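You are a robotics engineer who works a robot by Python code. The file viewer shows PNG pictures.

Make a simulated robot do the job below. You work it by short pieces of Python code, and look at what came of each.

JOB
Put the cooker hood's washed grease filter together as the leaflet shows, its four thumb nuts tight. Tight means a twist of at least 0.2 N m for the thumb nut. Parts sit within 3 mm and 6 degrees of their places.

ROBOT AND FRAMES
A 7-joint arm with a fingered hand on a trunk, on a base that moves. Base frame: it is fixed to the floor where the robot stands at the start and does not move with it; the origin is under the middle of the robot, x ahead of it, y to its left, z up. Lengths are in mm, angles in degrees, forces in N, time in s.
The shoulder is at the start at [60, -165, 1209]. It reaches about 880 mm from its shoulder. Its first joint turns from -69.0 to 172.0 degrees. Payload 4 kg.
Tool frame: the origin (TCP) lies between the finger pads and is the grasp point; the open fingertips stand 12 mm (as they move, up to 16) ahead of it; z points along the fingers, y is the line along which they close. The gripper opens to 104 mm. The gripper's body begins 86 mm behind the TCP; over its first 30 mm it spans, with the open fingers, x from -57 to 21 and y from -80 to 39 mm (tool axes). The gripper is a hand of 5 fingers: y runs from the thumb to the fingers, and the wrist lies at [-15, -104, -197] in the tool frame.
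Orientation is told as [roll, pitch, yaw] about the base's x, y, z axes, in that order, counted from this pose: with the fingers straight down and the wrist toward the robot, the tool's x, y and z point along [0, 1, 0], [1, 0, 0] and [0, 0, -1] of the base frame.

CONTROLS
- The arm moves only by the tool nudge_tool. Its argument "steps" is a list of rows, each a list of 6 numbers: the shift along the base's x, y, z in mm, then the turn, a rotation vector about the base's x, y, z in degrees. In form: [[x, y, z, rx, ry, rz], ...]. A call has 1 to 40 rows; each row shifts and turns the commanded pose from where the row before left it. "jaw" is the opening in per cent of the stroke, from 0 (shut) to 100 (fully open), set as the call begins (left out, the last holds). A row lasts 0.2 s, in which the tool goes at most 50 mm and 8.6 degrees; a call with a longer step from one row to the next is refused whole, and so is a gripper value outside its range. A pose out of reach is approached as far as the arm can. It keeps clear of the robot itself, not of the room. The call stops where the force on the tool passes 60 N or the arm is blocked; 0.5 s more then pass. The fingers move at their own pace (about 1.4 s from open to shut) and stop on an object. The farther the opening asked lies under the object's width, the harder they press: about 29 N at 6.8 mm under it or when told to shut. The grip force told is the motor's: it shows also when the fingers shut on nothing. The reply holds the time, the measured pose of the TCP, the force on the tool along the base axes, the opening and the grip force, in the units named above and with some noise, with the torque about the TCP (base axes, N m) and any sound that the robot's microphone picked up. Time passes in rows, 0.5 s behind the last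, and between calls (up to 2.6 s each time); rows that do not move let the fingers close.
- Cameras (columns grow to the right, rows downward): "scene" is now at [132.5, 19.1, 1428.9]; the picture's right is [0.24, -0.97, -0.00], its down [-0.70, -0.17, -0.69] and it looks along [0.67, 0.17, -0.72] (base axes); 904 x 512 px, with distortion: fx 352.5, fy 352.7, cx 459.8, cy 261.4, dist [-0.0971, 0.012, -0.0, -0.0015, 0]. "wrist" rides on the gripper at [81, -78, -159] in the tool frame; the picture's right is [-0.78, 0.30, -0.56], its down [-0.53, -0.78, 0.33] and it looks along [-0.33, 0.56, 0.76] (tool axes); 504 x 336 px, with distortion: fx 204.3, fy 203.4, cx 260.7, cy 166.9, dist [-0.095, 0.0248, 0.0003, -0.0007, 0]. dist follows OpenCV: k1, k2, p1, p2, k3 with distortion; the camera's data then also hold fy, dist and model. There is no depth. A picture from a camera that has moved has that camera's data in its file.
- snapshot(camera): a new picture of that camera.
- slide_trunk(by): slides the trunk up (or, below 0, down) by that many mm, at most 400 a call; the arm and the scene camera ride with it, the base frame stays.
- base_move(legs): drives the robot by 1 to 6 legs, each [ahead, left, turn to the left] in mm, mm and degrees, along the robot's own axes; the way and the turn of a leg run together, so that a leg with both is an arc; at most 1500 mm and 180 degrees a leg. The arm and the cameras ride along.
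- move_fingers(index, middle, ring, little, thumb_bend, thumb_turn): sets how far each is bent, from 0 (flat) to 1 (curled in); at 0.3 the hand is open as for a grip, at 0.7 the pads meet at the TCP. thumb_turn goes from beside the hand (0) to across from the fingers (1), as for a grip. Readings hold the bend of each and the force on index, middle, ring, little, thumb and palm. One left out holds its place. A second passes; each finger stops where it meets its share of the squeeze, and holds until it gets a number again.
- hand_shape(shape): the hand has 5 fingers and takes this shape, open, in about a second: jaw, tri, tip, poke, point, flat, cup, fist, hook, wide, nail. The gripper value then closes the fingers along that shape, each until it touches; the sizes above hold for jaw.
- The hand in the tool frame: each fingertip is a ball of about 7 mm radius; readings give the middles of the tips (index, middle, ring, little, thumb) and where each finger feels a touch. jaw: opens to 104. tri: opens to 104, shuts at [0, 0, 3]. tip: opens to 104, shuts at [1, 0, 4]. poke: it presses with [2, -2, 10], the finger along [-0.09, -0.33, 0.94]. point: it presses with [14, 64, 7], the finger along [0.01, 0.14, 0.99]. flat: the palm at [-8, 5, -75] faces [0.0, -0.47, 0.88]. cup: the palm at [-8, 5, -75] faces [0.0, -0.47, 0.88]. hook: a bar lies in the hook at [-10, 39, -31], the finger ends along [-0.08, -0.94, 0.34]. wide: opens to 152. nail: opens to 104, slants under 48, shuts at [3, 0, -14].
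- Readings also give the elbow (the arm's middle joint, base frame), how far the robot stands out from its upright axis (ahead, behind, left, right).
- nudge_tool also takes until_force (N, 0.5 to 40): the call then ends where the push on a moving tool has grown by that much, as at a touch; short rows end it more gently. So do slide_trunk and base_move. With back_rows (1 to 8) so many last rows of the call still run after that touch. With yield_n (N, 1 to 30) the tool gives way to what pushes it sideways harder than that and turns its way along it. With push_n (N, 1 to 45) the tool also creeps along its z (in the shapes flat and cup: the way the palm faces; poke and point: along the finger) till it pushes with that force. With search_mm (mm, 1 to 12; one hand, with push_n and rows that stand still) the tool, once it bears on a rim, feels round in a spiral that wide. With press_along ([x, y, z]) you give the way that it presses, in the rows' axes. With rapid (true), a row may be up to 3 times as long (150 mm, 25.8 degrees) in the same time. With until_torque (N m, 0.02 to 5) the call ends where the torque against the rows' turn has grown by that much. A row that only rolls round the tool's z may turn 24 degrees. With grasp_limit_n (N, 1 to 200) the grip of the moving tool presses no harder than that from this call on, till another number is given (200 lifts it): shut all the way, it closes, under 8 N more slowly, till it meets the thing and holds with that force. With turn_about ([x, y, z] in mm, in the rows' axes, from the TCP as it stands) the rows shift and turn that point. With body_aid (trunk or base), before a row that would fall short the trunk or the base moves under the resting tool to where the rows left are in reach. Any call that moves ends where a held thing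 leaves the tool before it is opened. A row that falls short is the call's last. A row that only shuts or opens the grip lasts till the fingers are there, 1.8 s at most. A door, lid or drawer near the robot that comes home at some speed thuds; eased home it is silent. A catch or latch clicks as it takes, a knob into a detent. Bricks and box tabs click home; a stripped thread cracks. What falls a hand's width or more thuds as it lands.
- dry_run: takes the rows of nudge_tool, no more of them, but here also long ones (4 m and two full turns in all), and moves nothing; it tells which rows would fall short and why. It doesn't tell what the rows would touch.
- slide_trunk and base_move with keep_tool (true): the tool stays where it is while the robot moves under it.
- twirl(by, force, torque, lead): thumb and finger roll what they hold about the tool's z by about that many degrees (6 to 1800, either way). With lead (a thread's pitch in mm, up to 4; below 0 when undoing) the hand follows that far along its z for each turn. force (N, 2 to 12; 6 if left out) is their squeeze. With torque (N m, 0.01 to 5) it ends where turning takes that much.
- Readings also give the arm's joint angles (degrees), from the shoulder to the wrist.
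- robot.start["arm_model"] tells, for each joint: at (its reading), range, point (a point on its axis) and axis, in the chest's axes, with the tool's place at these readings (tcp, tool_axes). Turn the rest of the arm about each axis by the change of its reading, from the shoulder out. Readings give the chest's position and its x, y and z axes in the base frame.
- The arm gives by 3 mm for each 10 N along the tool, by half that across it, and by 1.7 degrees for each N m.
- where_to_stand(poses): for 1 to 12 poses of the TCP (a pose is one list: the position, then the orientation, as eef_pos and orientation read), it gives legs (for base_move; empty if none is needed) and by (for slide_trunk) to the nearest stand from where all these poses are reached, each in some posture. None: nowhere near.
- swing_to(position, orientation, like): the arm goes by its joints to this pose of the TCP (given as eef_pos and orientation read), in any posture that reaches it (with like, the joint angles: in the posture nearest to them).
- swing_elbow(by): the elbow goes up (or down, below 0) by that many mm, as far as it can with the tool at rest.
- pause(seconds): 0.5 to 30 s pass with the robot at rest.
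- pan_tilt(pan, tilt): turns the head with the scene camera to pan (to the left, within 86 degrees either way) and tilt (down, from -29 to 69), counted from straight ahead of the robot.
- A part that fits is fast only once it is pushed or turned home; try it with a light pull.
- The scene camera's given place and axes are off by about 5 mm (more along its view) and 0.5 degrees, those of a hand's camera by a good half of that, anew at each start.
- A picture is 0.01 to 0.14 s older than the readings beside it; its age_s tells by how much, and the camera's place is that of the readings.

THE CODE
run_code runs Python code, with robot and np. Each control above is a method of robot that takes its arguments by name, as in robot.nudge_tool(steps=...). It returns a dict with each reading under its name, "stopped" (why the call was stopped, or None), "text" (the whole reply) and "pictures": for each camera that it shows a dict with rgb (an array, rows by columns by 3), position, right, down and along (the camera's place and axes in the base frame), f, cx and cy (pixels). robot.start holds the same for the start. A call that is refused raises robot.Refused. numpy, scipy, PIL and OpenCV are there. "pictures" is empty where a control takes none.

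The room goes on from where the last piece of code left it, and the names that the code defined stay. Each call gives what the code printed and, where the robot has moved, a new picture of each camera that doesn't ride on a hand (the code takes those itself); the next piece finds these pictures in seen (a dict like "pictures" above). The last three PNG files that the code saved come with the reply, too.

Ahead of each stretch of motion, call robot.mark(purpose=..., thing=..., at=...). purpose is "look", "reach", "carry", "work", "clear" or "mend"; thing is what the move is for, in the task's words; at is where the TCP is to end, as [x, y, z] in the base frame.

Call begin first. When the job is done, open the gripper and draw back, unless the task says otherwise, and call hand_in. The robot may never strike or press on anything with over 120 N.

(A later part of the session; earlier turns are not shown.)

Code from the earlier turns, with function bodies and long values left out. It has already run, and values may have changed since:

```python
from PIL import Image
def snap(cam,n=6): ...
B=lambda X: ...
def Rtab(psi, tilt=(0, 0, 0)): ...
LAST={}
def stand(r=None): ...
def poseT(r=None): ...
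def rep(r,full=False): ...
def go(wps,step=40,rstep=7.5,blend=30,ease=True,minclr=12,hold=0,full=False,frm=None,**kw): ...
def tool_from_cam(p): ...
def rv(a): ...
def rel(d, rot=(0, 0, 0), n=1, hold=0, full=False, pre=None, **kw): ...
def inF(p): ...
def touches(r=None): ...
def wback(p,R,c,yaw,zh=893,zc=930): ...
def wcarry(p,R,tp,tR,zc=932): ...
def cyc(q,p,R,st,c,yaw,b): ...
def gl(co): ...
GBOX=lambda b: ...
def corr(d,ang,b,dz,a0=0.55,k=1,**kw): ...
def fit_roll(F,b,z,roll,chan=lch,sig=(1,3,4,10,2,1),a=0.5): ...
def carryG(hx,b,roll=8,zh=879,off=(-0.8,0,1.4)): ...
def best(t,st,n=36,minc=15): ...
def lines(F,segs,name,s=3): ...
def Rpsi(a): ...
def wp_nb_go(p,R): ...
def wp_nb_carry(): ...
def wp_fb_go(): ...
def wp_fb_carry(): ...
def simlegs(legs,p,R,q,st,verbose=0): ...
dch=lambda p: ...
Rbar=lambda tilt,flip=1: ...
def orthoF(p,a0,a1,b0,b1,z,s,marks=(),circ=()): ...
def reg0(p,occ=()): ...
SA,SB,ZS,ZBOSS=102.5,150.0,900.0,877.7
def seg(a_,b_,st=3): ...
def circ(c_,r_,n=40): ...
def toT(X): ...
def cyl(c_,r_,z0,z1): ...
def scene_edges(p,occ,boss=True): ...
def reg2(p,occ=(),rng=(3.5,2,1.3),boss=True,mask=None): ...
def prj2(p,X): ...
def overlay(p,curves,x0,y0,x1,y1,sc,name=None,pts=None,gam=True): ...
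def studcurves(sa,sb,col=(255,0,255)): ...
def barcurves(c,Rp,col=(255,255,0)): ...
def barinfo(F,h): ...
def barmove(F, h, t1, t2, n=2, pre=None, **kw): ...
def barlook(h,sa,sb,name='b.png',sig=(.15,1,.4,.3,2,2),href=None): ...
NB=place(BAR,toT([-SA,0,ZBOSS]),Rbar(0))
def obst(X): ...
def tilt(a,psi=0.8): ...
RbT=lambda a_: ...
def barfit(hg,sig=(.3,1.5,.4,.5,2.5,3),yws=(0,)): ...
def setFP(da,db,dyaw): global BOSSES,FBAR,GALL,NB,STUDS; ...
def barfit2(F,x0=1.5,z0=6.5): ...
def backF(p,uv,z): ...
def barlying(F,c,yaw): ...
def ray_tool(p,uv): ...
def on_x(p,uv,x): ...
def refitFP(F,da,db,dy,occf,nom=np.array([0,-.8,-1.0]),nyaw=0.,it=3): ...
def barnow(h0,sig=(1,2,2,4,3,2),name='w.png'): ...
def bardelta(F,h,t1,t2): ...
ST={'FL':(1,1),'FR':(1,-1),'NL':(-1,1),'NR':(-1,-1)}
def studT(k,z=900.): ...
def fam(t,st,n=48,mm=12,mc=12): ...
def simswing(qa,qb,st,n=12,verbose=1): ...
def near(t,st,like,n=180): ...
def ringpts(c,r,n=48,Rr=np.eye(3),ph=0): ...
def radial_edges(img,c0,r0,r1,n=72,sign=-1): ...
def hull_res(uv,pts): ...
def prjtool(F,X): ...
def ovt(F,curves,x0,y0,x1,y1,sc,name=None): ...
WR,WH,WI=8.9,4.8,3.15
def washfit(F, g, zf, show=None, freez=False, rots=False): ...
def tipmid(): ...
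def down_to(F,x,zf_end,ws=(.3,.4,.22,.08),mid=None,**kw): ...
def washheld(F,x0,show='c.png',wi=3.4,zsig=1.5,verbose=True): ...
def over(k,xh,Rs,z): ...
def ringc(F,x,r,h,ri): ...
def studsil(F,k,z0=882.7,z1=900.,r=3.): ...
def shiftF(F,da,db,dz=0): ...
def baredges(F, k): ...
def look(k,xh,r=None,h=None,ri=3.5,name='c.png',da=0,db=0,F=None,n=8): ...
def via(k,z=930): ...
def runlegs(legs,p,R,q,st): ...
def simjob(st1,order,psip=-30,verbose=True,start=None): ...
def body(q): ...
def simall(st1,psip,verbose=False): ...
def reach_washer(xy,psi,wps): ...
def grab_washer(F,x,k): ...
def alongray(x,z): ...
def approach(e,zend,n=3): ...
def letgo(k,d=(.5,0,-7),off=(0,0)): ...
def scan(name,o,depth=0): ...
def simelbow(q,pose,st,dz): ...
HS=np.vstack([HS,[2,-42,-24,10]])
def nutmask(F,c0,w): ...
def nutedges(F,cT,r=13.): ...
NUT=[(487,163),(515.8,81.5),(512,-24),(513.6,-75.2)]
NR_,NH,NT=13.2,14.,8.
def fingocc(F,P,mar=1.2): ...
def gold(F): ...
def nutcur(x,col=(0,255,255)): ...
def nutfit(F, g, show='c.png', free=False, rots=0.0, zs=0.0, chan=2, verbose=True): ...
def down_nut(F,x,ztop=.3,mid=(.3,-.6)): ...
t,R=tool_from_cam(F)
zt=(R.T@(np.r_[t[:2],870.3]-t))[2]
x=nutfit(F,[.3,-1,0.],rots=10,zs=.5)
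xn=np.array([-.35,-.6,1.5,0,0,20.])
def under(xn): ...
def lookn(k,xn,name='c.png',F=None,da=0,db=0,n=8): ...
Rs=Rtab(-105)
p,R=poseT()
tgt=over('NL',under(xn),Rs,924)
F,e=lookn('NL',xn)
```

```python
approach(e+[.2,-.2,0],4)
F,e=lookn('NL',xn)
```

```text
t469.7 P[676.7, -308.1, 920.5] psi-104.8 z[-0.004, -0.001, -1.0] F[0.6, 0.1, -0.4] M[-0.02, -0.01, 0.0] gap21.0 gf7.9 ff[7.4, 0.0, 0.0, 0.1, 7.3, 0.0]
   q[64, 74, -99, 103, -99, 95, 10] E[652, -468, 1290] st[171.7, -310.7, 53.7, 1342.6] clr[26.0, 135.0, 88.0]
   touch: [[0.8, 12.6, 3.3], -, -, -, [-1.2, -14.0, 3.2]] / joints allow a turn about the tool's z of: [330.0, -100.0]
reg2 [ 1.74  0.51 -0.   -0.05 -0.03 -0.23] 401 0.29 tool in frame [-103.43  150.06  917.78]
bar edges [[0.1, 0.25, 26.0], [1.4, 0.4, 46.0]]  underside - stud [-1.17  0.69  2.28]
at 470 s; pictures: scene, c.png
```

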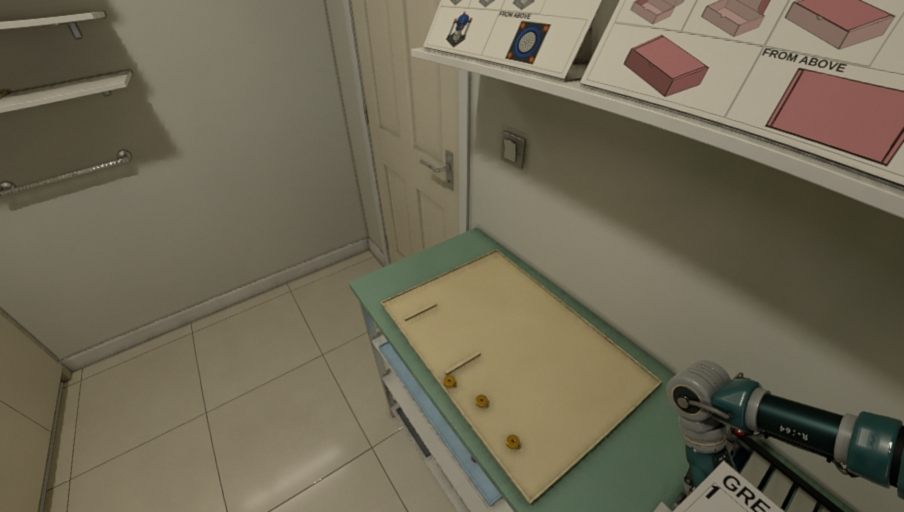

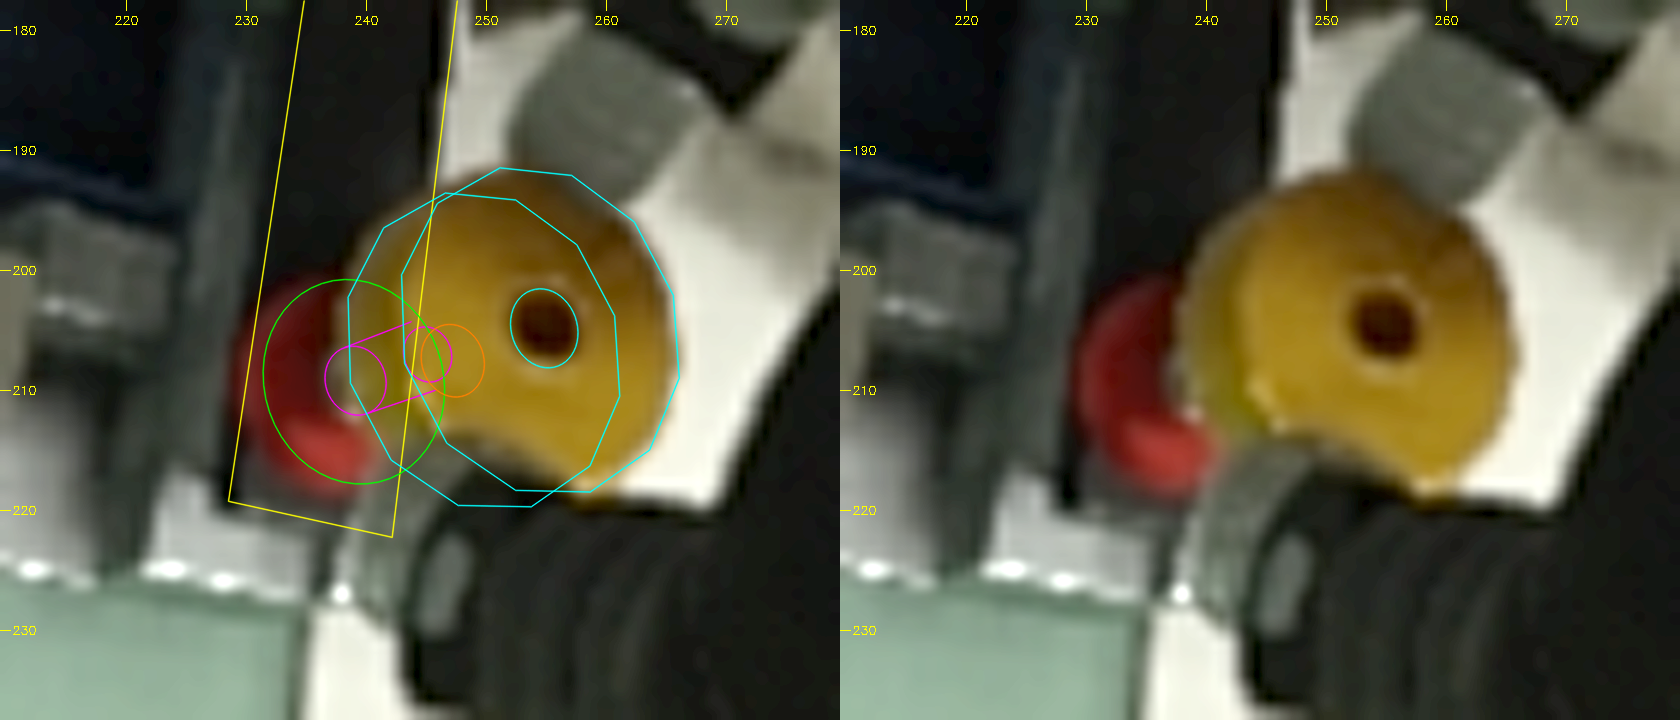

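```python
r=rel([1.3,-.5,-7],n=5,pre=-.3,until_force=2.2);print(touches())
F,e=lookn('NL',xn)
```

```text
t471.2 P[678.0, -309.1, 911.6] psi-104.8 z[-0.004, -0.001, -1.0] F[-0.1, -0.8, 0.2] M[0.0, 0.0, 0.02] gap21.5 gf8.2 ff[7.0, 0.1, 0.1, 0.1, 7.3, 0.0]
   q[66, 74, -103, 102, -99, 93, 10] E[652, -468, 1292] st[172.5, -310.9, 53.7, 1341.0] clr[26.0, 132.0, 87.0]
   touch: [[1.4, 12.2, 4.6], -, -, -, [1.3, -12.4, 3.4]] / joints allow a turn about the tool's z of: [330.0, -90.0]
[[1.4, 12.2, 4.6], None, None, None, [1.3, -12.4, 3.4]]
reg2 [ 0.47  0.66 -1.5  -0.05 -0.01 -0.19] 397 0.28 tool in frame [-101.25  149.6   910.87]
bar edges [[-0.3, 0.2, 17.0], [1.4, 0.41, 43.0]]  underside - stud [ 1.03  0.24 -4.63]
at 471 s; pictures: scene, c.png
```

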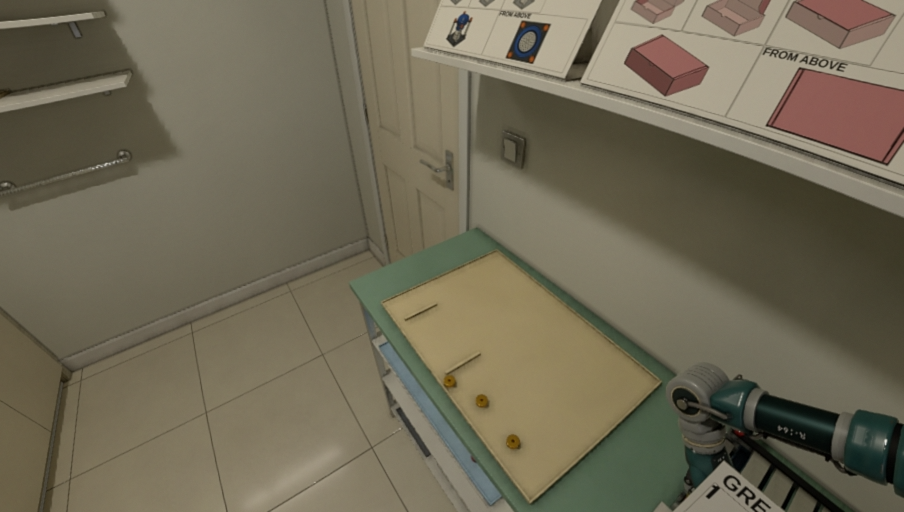

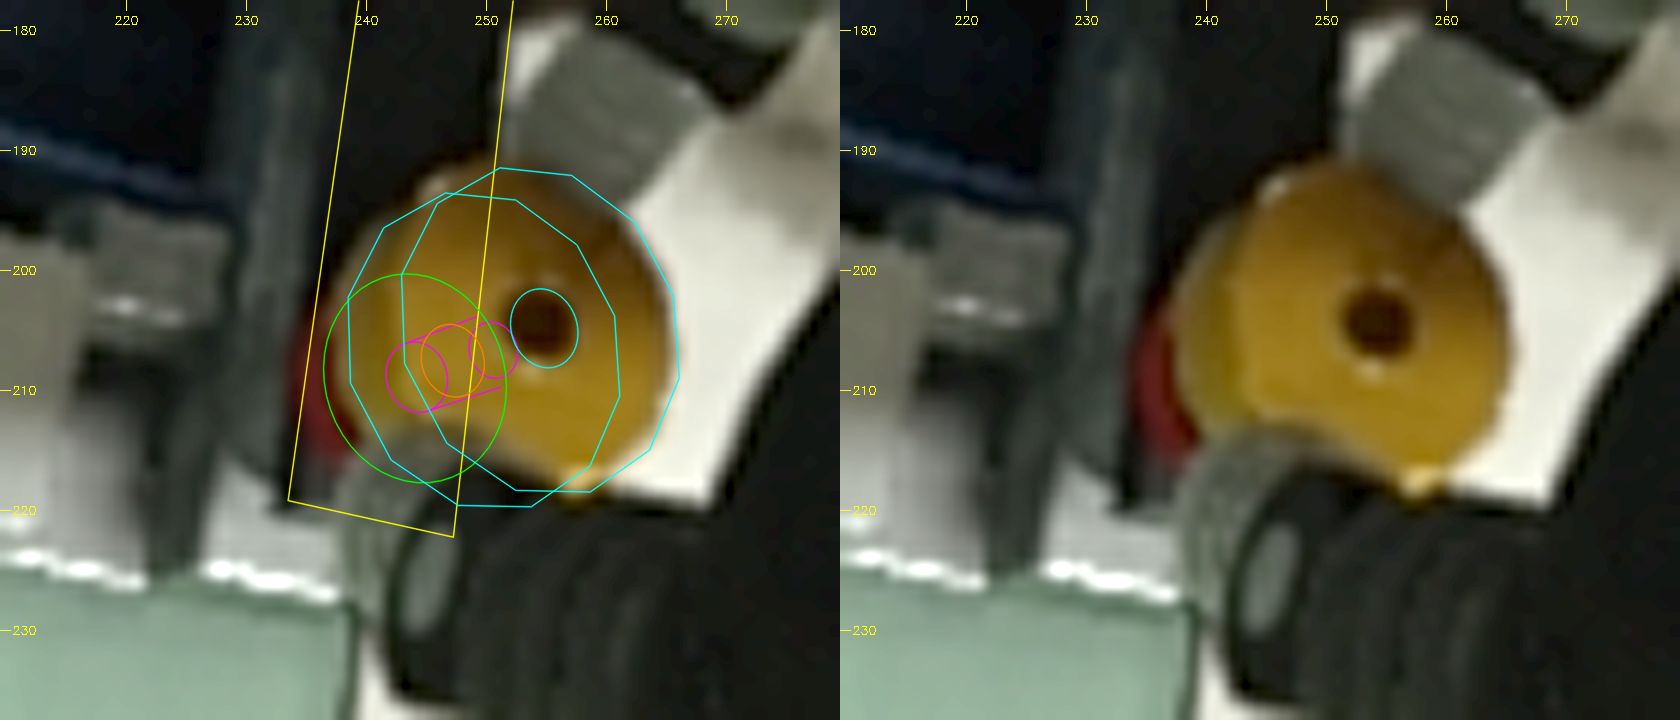

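```python
r=rel([-.5,0,-8],n=6,hold=0,until_force=2.5);print(touches())
F,e=lookn('NL',xn)
```

```text
t472.4 P[677.8, -308.7, 909.1] psi-104.8 z[-0.004, -0.002, -1.0] F[0.4, -0.1, -1.7] M[-0.03, -0.01, 0.01] gap21.5 gf7.7 ff[7.2, 0.1, 0.1, 0.0, 7.4, 0.0]
   q[66, 73, -103, 101, -99, 93, 10] E[656, -464, 1288] st[172.8, -311.0, 53.7, 1340.9] clr[25.0, 132.0, 88.0]
   STOP stopped in row 4: the force on the tool changed by as much as was asked; the commanded pose now lies on the row's line, as far along as the tool got
   touch: [[0.5, 12.5, 3.3], -, -, -, [-0.2, -13.1, 3.1]] / joints allow a turn about the tool's z of: [330.0, -90.0] / stopped in row 4: the force on the tool changed by as much as was asked; the commanded pose now lies on the row's line, as far along as the tool got
[[0.5, 12.5, 3.3], None, None, None, [-0.2, -13.1, 3.1]]
reg2 [ 0.54  0.2  -0.53 -0.05 -0.02 -0.24] 394 0.32 tool in frame [-101.55  150.03  908.11]
bar edges [[-0.2, 0.23, 16.0], [1.6, 0.41, 43.0]]  underside - stud [ 0.72  0.66 -7.39]
at 472 s; pictures: scene, c.png
```

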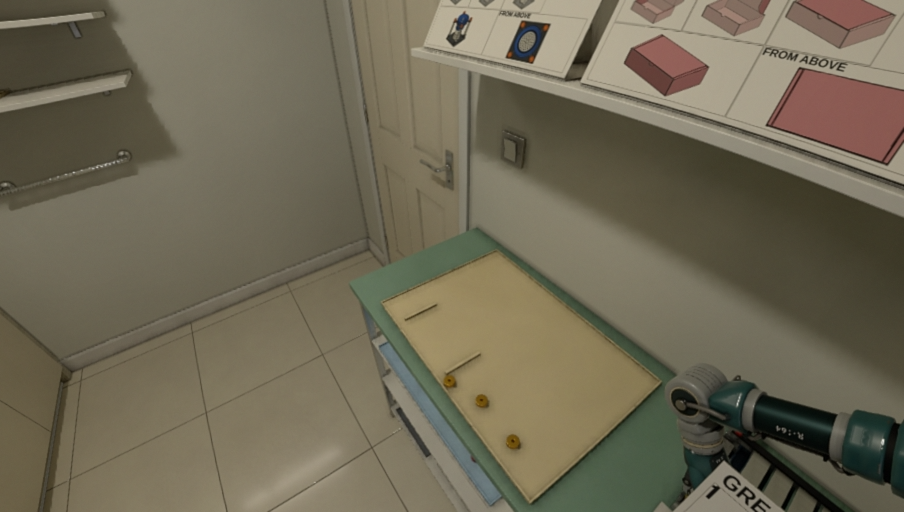

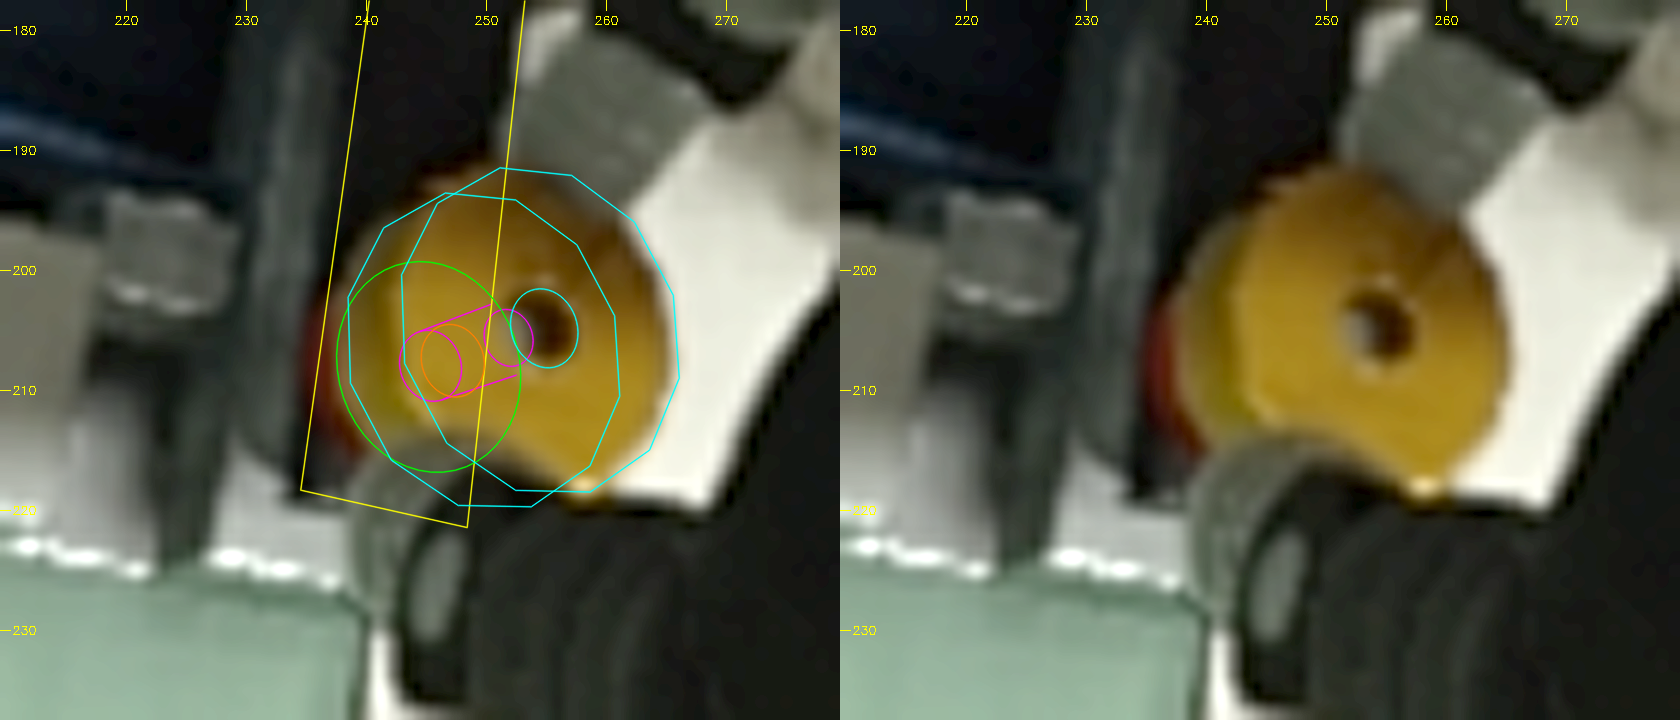

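```python
p,R=poseT()
robot.mark(purpose='work',thing='thumb nut',at=B(p+[0,0,-5]).tolist())
F0n=F
r=rep(robot.twirl(by=360,force=6,torque=0.1,lead=1.0),True);print(r['text'][:600])
F,e=lookn('NL',xn)
```

```text
t492.9 P[678.0, -308.8, 908.8] psi-104.9 z[-0.005, -0.004, -1.0] F[-0.2, 0.2, -0.5] M[0.01, -0.02, 0.03] gap26.9 gf0.1 ff[0.1, 0.0, 0.1, 0.0, 0.0, 0.0]
   q[66, 73, -103, 101, -99, 93, 10] E[656, -464, 1288] st[172.6, -311.0, 53.7, 1341.0] clr[25.0, 132.0, 88.0]
   fingers rolled: 361.0 / strokes: 10
   tips[[6.3, 19.9, 3.9], [-8.1, -2.5, -52.0], [-25.1, -5.9, -59.9], [-37.0, -6.1, -66.1], [-7.3, -21.2, 3.3]] bend[0.6, 0.96, 0.98, 0.99, 0.63, 1.0]
t: 492.9
eef_pos: [706.6, -236.2, 908.8]
orientation: [-0.2, -0.3, -98.9]
contact_force: [-0.2, 0.2, -0.5]
ft_torque: [0.01, -0.02, 0.03]
finger_gap: 26.9
finger_force: 0.1
shape: tip
bend: [0.6, 0.96, 0.98, 0.99, 0.63, 1.0]
finger forces: [0.1, 0.0, 0.1, 0.0, 0.0, 0.0]
fingertips: [[6.3, 19.9, 3.9], [-8.1, -2.5, -52.0], [-25.1, -5.9, -59.9], [-37.0, -6.1, -66.1], [-7.3, -21.2, 3.3]]
joint angles: [65.7, 73.4, -102.8, 101.2, -98.8, 93.0, 10.0]
elbow: [701.0, -392.6, 1288.4]
trunk travel left (down, up): [-837.0, 73.0]
robot x, y, heading: [196.4, -293.0, 59.6]
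stands out: [460.0, 240.0, 240.0,
reg2 [ 0.55  0.2  -0.57 -0.05 -0.03 -0.25] 393 0.3 tool in frame [-101.42  149.96  907.73]
bar edges [[-0.1, 0.23, 16.0], [1.6, 0.41, 43.0]]  underside - stud [ 0.85  0.6  -7.77]
at 493 s; pictures: scene, c.png
```

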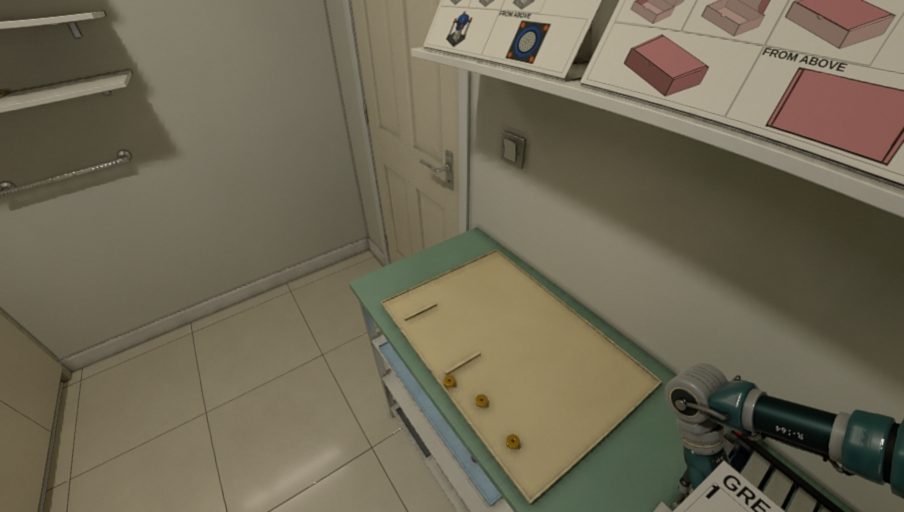

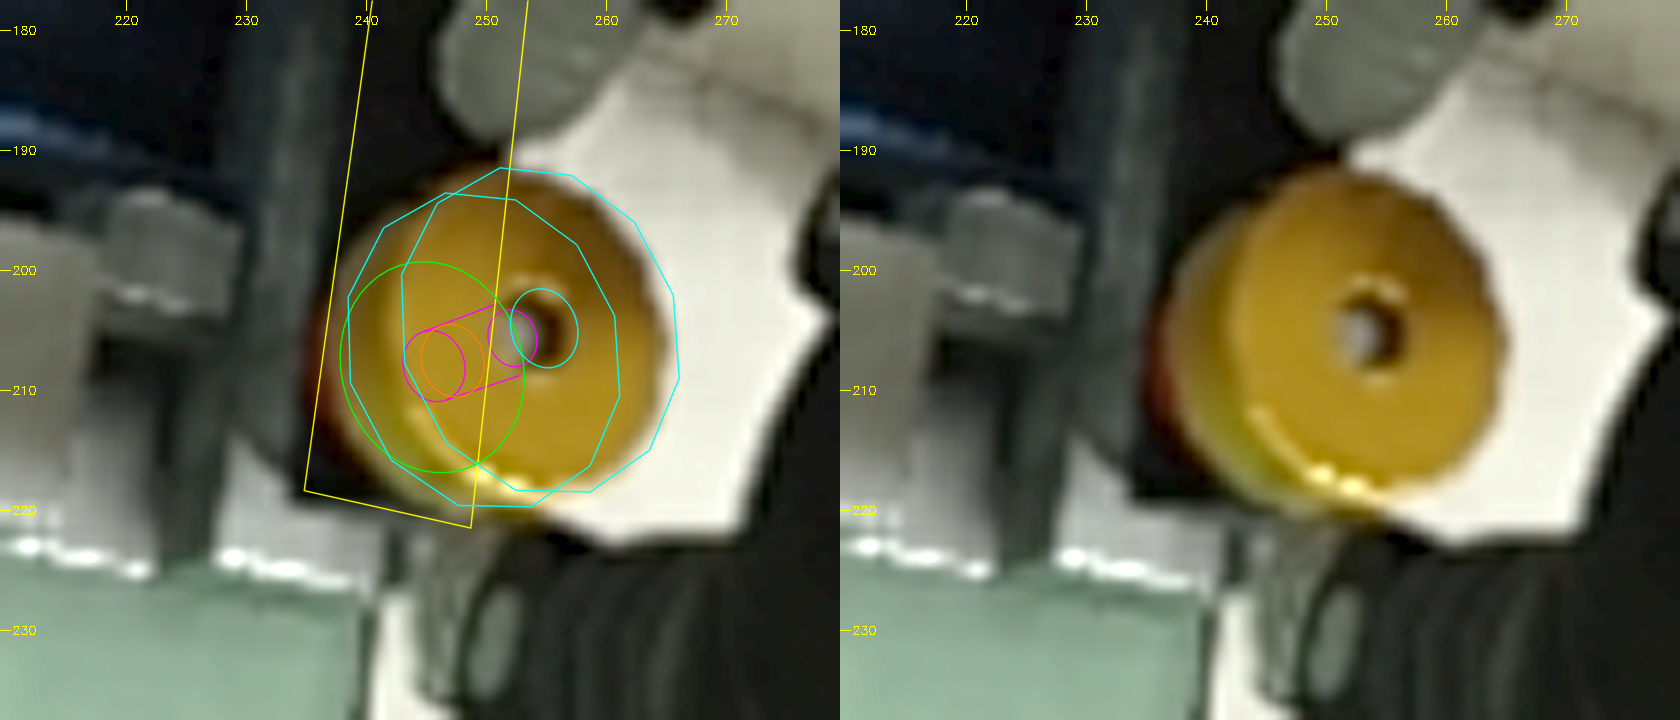

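```python
F1n=F
r=rep(robot.twirl(by=1080,force=6,torque=0.1,lead=1.25),True)
F,e=lookn('NL',xn)
```

```text
t560.8 P[681.2, -312.3, 905.7] psi-127.1 z[-0.006, -0.008, -1.0] F[-0.5, -0.3, -0.2] M[0.01, -0.02, 0.01] gap34.6 gf0.0 ff[0.1, 0.0, 0.1, 0.1, 0.0, 0.1]
   q[61, 74, -97, 94, -87, 91, 20] E[650, -470, 1286] st[172.7, -311.2, 53.7, 1341.0] clr[28.0, 117.0, 94.0]
   STOP the twist at the wrist rose to the torque asked for
   mean force: [0.57, -0.5, -0.46] / fingers rolled: 1020.0 / strokes: 26 / stopped: the twist at the wrist rose to the torque asked for
   tips[[0.7, 24.4, 4.0], [-8.3, -3.3, -48.2], [-24.9, -7.2, -55.9], [-36.2, -8.6, -61.5], [0.3, -25.3, 2.3]] bend[0.57, 0.93, 0.95, 0.96, 0.56, 1.0]
reg2 [-0.3   1.61 -0.31 -0.04 -0.02 -0.26] 324 0.29 tool in frame [-99.26 146.38 903.65]
bar edges [[-0.5, 0.31, 33.0], [1.8, 0.4, 43.0]]  underside - stud [  3.27  -3.07 -11.86]
at 561 s; pictures: scene, c.png
```

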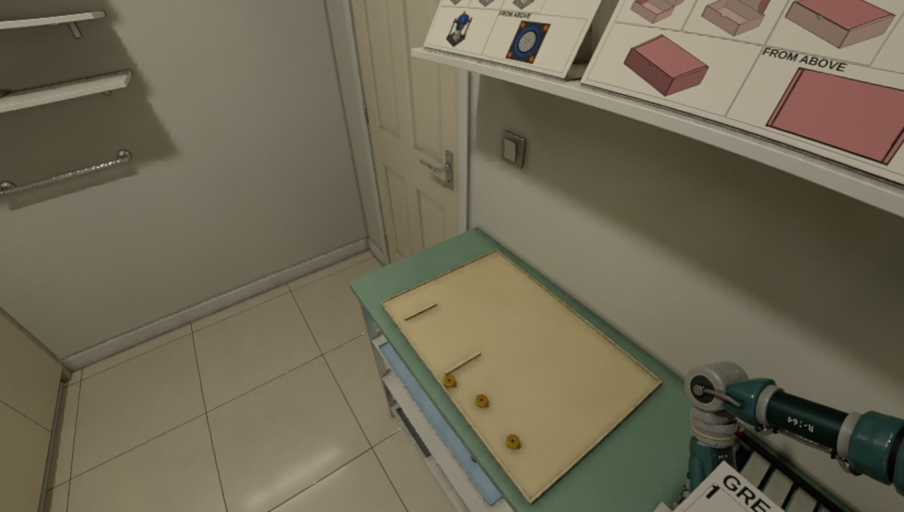

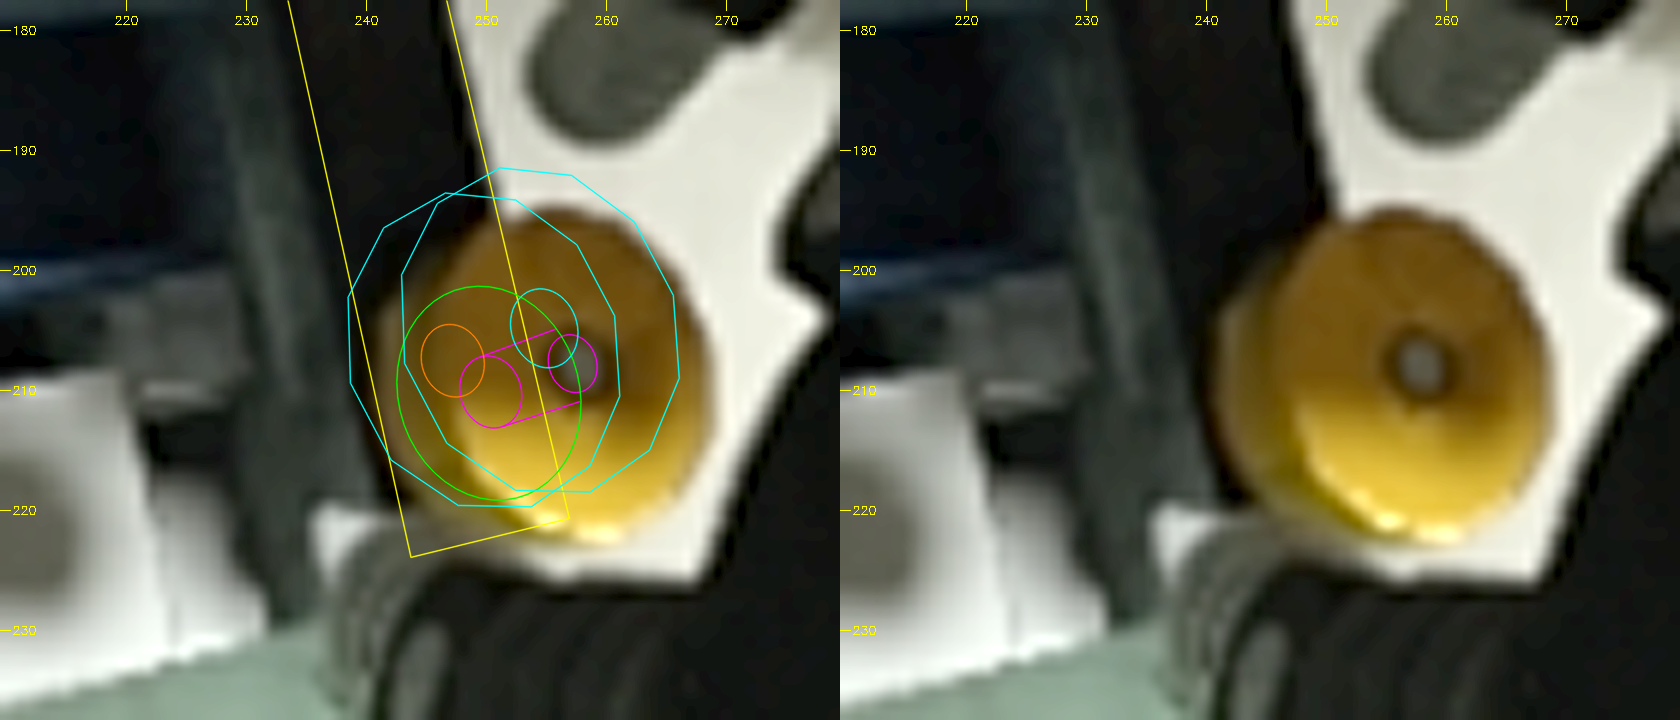

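```python
NH=12.5
t,R=F['tool'];cs=R.T@(studT('NL',900)+[-.3,0,0]-t);print('stud top in tool',cs.round(2))
x=nutfit(F,cs,chan=0,show='n.png')
d=R@np.array([x[0]-.1,x[1]+.5,cs[2]+.6]);print(d)
r=rep(robot.nudge_tool(steps=[B([d[0],d[1],d[2]*.3]).tolist()+[0,0,0],[0,0,d[2]*.7,0,0,0]]),True)
r=rep(robot.nudge_tool(steps=[[0]*6]*3,jaw=0,grasp_limit_n=22),True);print(touches())
F,e=lookn('NL',xn)
```

```text
stud top in tool [-5.02 -0.79  3.63]
nut top in tool [-4.8  -2.07  3.63 -0.   -0.    0.72 13.59  8.5   5.54] res 0.41 95
[-2.9617649   4.1798731  -4.25214989]
t561.5 P[677.0, -307.4, 900.7] psi-127.0 z[-0.006, -0.008, -1.0] F[0.1, 0.1, 0.5] M[-0.04, -0.01, 0.01] gap34.7 gf0.1 ff[0.1, 0.1, 0.1, 0.1, 0.0, 0.0]
   q[61, 73, -97, 93, -87, 91, 21] E[653, -466, 1281] st[172.7, -311.0, 53.7, 1341.0] clr[26.0, 119.0, 96.0]
   joints allow a turn about the tool's z of: [310.0, -110.0]
   tips[[0.7, 24.4, 4.0], [-8.3, -3.3, -48.2], [-24.9, -7.2, -55.9], [-36.2, -8.6, -61.5], [0.3, -25.3, 2.3]] bend[0.57, 0.93, 0.95, 0.96, 0.56, 1.0]
t563.4 P[677.6, -308.0, 902.2] psi-127.1 z[-0.006, -0.008, -1.0] F[-1.0, -1.8, 0.3] M[-0.03, 0.03, 0.0] gap19.3 gf22.1 ff[20.8, 0.0, 0.1, 0.0, 18.5, 0.0]
   q[61, 73, -97, 93, -87, 91, 21] E[652, -465, 1284] st[171.8, -311.1, 53.7, 1342.0] clr[25.0, 120.0, 96.0]
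   mean force: [-0.66, -0.86, -0.14] / touch: [[-0.3, 12.5, 4.5], -, -, -, [0.8, -11.6, 2.7]] / joints allow a turn about the tool's z of: [310.0, -110.0]
   tips[[0.1, 16.1, 4.1], [-8.0, -3.5, -54.8], [-25.0, -6.6, -61.9], [-35.4, -6.8, -67.9], [1.2, -17.5, 2.0]] bend[0.62, 0.98, 1.0, 1.0, 0.62, 1.0]
[[-0.3, 12.5, 4.5], None, None, None, [0.8, -11.6, 2.7]]
reg2 [ 1.    1.3  -1.71 -0.03 -0.03 -0.3 ] 310 0.3 tool in frame [-102.15  150.55  899.32]
bar edges [[-0.7, 0.3, 34.0], [1.7, 0.41, 43.0]]  underside - stud [  0.35   1.09 -14.68]
at 563 s; pictures: scene, n.png, c.png
```

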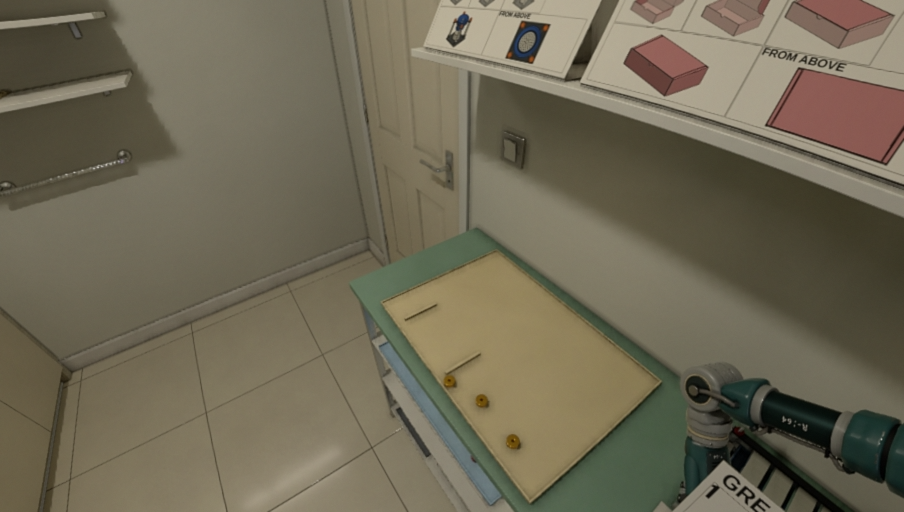

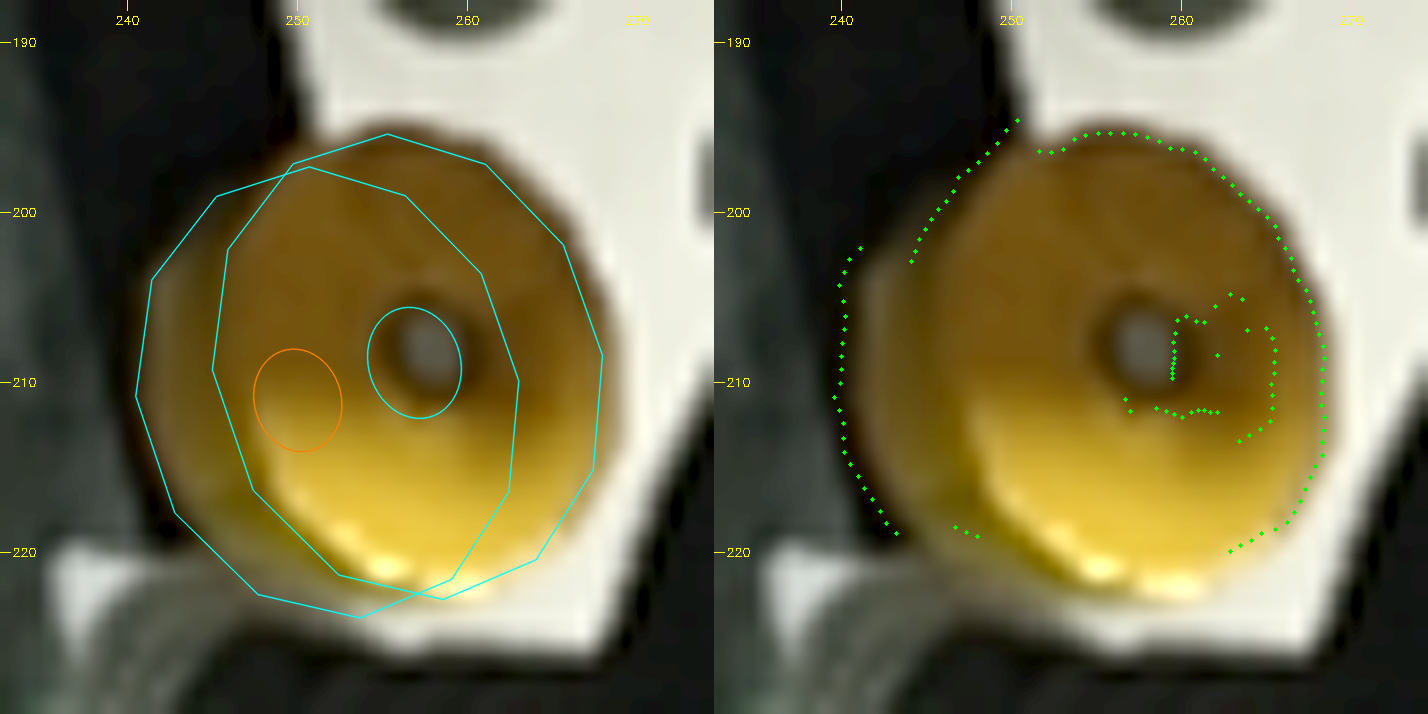

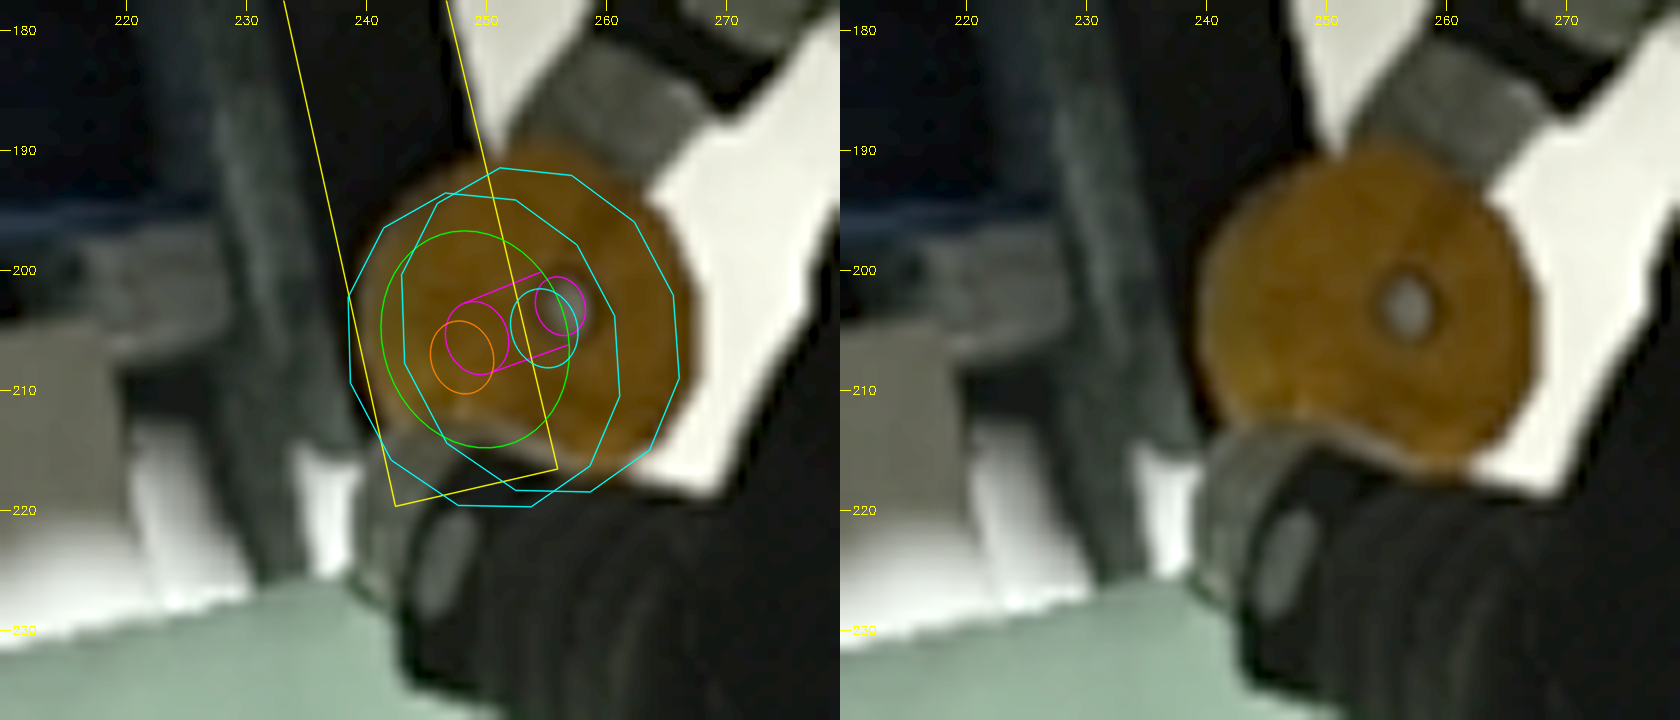

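```python
r=rep(robot.nudge_tool(steps=[[0,0,0,0,0,-2.]]*22,until_torque=0.3),True);print(touches())
F,e=lookn('NL',xn)
```

```text
t571.4 P[677.4, -307.9, 902.5] psi-169.9 z[-0.013, -0.008, -1.0] F[-0.3, 0.3, 0.3] M[-0.02, 0.03, 0.27] gap17.8 gf21.8 ff[22.6, 0.0, 0.0, 0.0, 22.6, 0.0]
   q[56, 78, -93, 86, -66, 80, 41] E[645, -493, 1290] st[172.2, -310.9, 53.7, 1342.0] clr[32.0, 110.0, 92.0]
   STOP stopped in row 22: the torque grew by the amount asked; the commanded pose is now the measured one
   touch: [[0.9, 13.5, 3.7], -, -, -, [3.3, -12.4, 2.7]] / joints allow a turn about the tool's z of: [260.0, -160.0] / stopped in row 22: the torque grew by the amount asked; the commanded pose is now the measured one
   tips[[2.2, 16.0, 3.1], [-8.9, -1.4, -59.3], [-25.2, -3.8, -65.3], [-36.8, -6.3, -69.4], [2.0, -18.3, 2.9]] bend[0.62, 1.0, 1.0, 1.0, 0.61, 1.0]
[[0.9, 13.5, 3.7], None, None, None, [3.3, -12.4, 2.7]]
code161:29: RuntimeWarning: Mean of empty slice.
  X=X[ok];D=D[ok];piv=X.mean(0);cam=lambda x:(piv+rv(x[3:])@(o0-piv)+x[:3],rv(x[3:])@R0_)
numpy/_core/_methods.py:136: RuntimeWarning: invalid value encountered in divide
  ret = um.true_divide(
numpy/_core/fromnumeric.py:3860: RuntimeWarning: Mean of empty slice.
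  return _methods._mean(a, axis=axis, dtype=dtype,
numpy/_core/_methods.py:144: RuntimeWarning: invalid value encountered in scalar divide
  ret = ret.dtype.type(ret / rcount)
reg2 [0. 0. 0. 0. 0. 0.] 0 nan tool in frame [nan nan nan]
bar edges [[-2.6, -0.0, 0.0], [-2.6, 0.0, 0.0]]  underside - stud [nan nan nan]
at 571 s; pictures: scene, c.png
```

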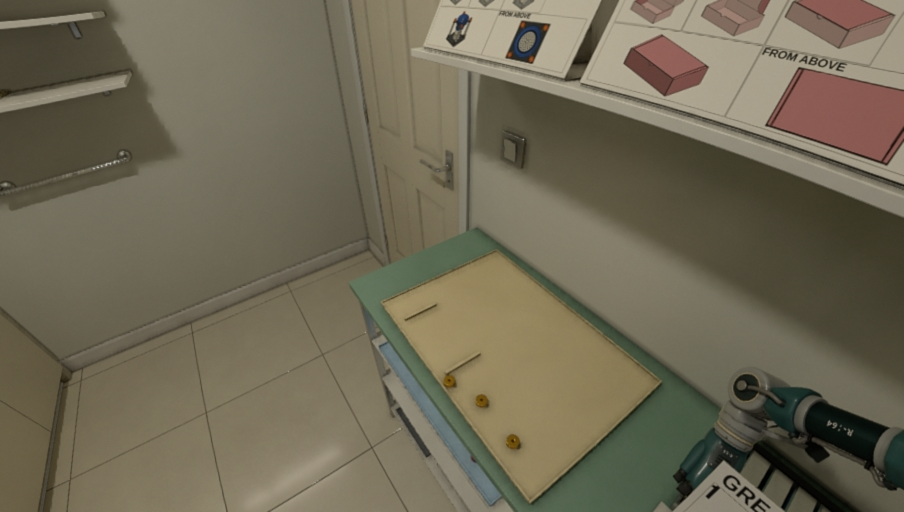

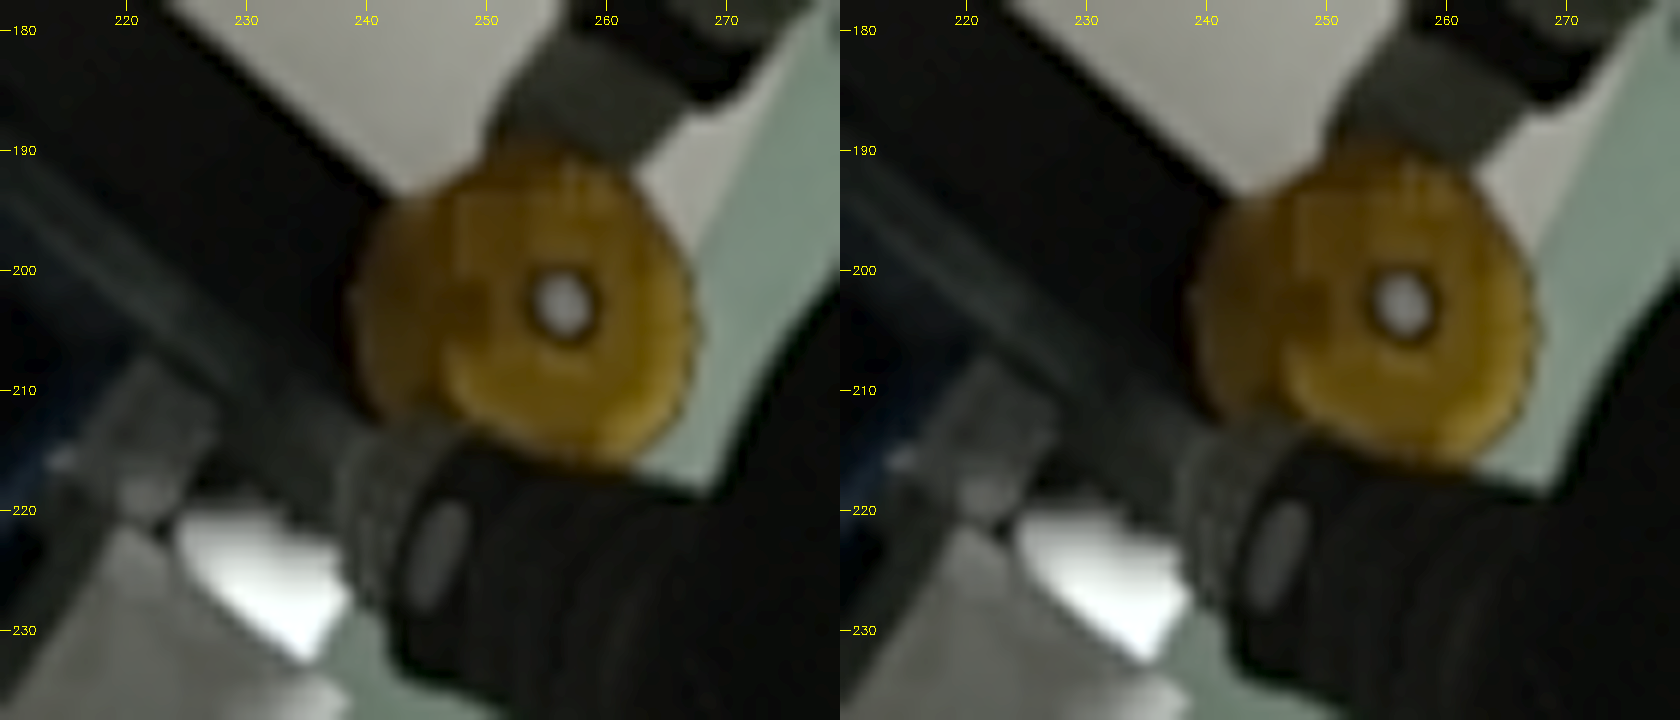

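```python
HS_nail=HS.copy()
HS=np.array([(8,29,-66,12.5),(-10,29,-66,12.5),(-27,27,-68,12.5),(-44,21,-72,13),(6,39,-30,10),(-10,17,-24,10),(-27,15,-28,10),(-44,10,-36,10),(8,-10,-95,16),(-42,-10,-95,16),(8,-40,-110,18),(-42,-40,-110,18),(8,-42,-60,14),(2,-36,-20,10),(0,25,4,8),(0,-26,3,8)],float)
def unhand(off,psi2=None,jaw=36):
    p,R=poseT()
    robot.mark(purpose='clear',thing='thumb nut',at=B(p+[off[0],off[1],42]).tolist())
    rep(robot.nudge_tool(steps=[[0]*6,[0,0,.6,0,0,0]],jaw=jaw))
    R2=R if psi2 is None else Rtab(psi2)
    return go([(p+[0,0,20],R),(p+[off[0],off[1],42],R2)],step=18,blend=6,minclr=5)
unhand((10,12),-145)
F,e=lookn('NL',xn)
p,R=poseT();q=np.array(LAST['joint angles']);st=stand()
NUT[2]=(510.3,-24.8);Np=np.r_[NUT[2],869.5]
for psiF in (-10,-20,-25):
  print(psiF)
  for o in runlegs([[(np.array([712,-250,945.]),Rtab(-120)),(np.array([700,-130,940.]),Rtab(-75)),(Np+[14,-8,55],Rtab(-12)),(Np,Rtab(-12))],[(Np+[8,-3,50],Rtab(-12)),(np.array([760,-150,945.]),Rtab(-18)),(np.array([825,-270,945.]),Rtab(-22)),(np.array([845,-480,945.]),Rtab(psiF)),(studT('FR',938),Rtab(psiF))],[(studT('FR',900),Rtab(psiF))],[(studT('FR',900),Rtab(-55))]],p,R,q,st)[3]: print('   ',o)
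```

```text
t573.1 P[678.0, -308.6, 901.7] psi-170.4 z[-0.013, -0.007, -1.0] F[0.3, 0.1, -1.0] M[0.0, 0.0, 0.0] gap39.3 gf0.0 ff[0.0, 0.1, 0.0, 0.1, 0.1, 0.0]
   q[56, 78, -93, 86, -66, 80, 42] E[645, -491, 1292] st[172.2, -311.0, 53.7, 1342.0] clr[35.0, 110.0, 92.0]
   joints allow a turn about the tool's z of: [260.0, -160.0]
t575.0 P[686.2, -295.6, 945.5] psi-145.1 z[0.002, 0.003, -1.0] F[0.3, 0.5, 0.1] M[0.02, 0.03, 0.02] gap39.3 gf0.0 ff[0.1, 0.0, 0.0, 0.0, 0.0, 0.0]
   q[61, 77, -90, 92, -78, 93, 32] E[649, -482, 1291] st[172.3, -310.8, 53.7, 1342.0] clr[48.0, 115.0, 86.0]
   joints allow a turn about the tool's z of: [140.0, -140.0]
reg2 [ 2.59  1.39 -0.69 -0.03 -0.03 -0.21] 324 0.3 tool in frame [-93.14 164.16 942.89]
bar edges [[-0.4, 0.27, 46.0], [1.1, 0.43, 46.0]]  underside - stud [ 9.7  14.79 28.89]
-10
    ([67, 26, -113, 102, -136, 98, -25], [51.0, 90.0, 88.0, 10.0], True, 5, 94)
    ([66, 107, -120, 77, -124, 13, -105], [46.0, 12.0, 62.0, 14.0], True, 8, 13)
    ([78, 103, -136, 72, -135, 10, -92], [58.0, 12.0, 109.0, 11.0], True, 15, 10)
    ([87, 97, -138, 72, -123, 45, -66], [58.0, 8.0, 95.0, 9.0], True, 6, 13)
-20
    ([67, 26, -113, 102, -136, 98, -25], [51.0, 90.0, 88.0, 10.0], True, 5, 94)
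    ([73, 108, -122, 78, -129, 24, -95], [46.0, 12.0, 62.0, 14.0], True, 6, 24)
    ([78, 103, -134, 74, -136, 19, -83], [60.0, 12.0, 107.0, 13.0], True, 12, 19)
    ([82, 96, -134, 72, -122, 44, -65], [61.0, 8.0, 92.0, 13.0], True, 6, 22)
-25
    ([67, 26, -113, 102, -136, 98, -25], [51.0, 90.0, 88.0, 10.0], True, 5, 94)
    ([75, 108, -123, 79, -130, 28, -91], [46.0, 13.0, 62.0, 14.0], True, 6, 28)
    ([78, 102, -133, 74, -135, 23, -80], [62.0, 13.0, 105.0, 14.0], True, 11, 23)
    ([81, 96, -134, 72, -122, 44, -65], [63.0, 8.0, 91.0, 13.0], True, 5, 25)
at 575 s; pictures: scene, c.png
```

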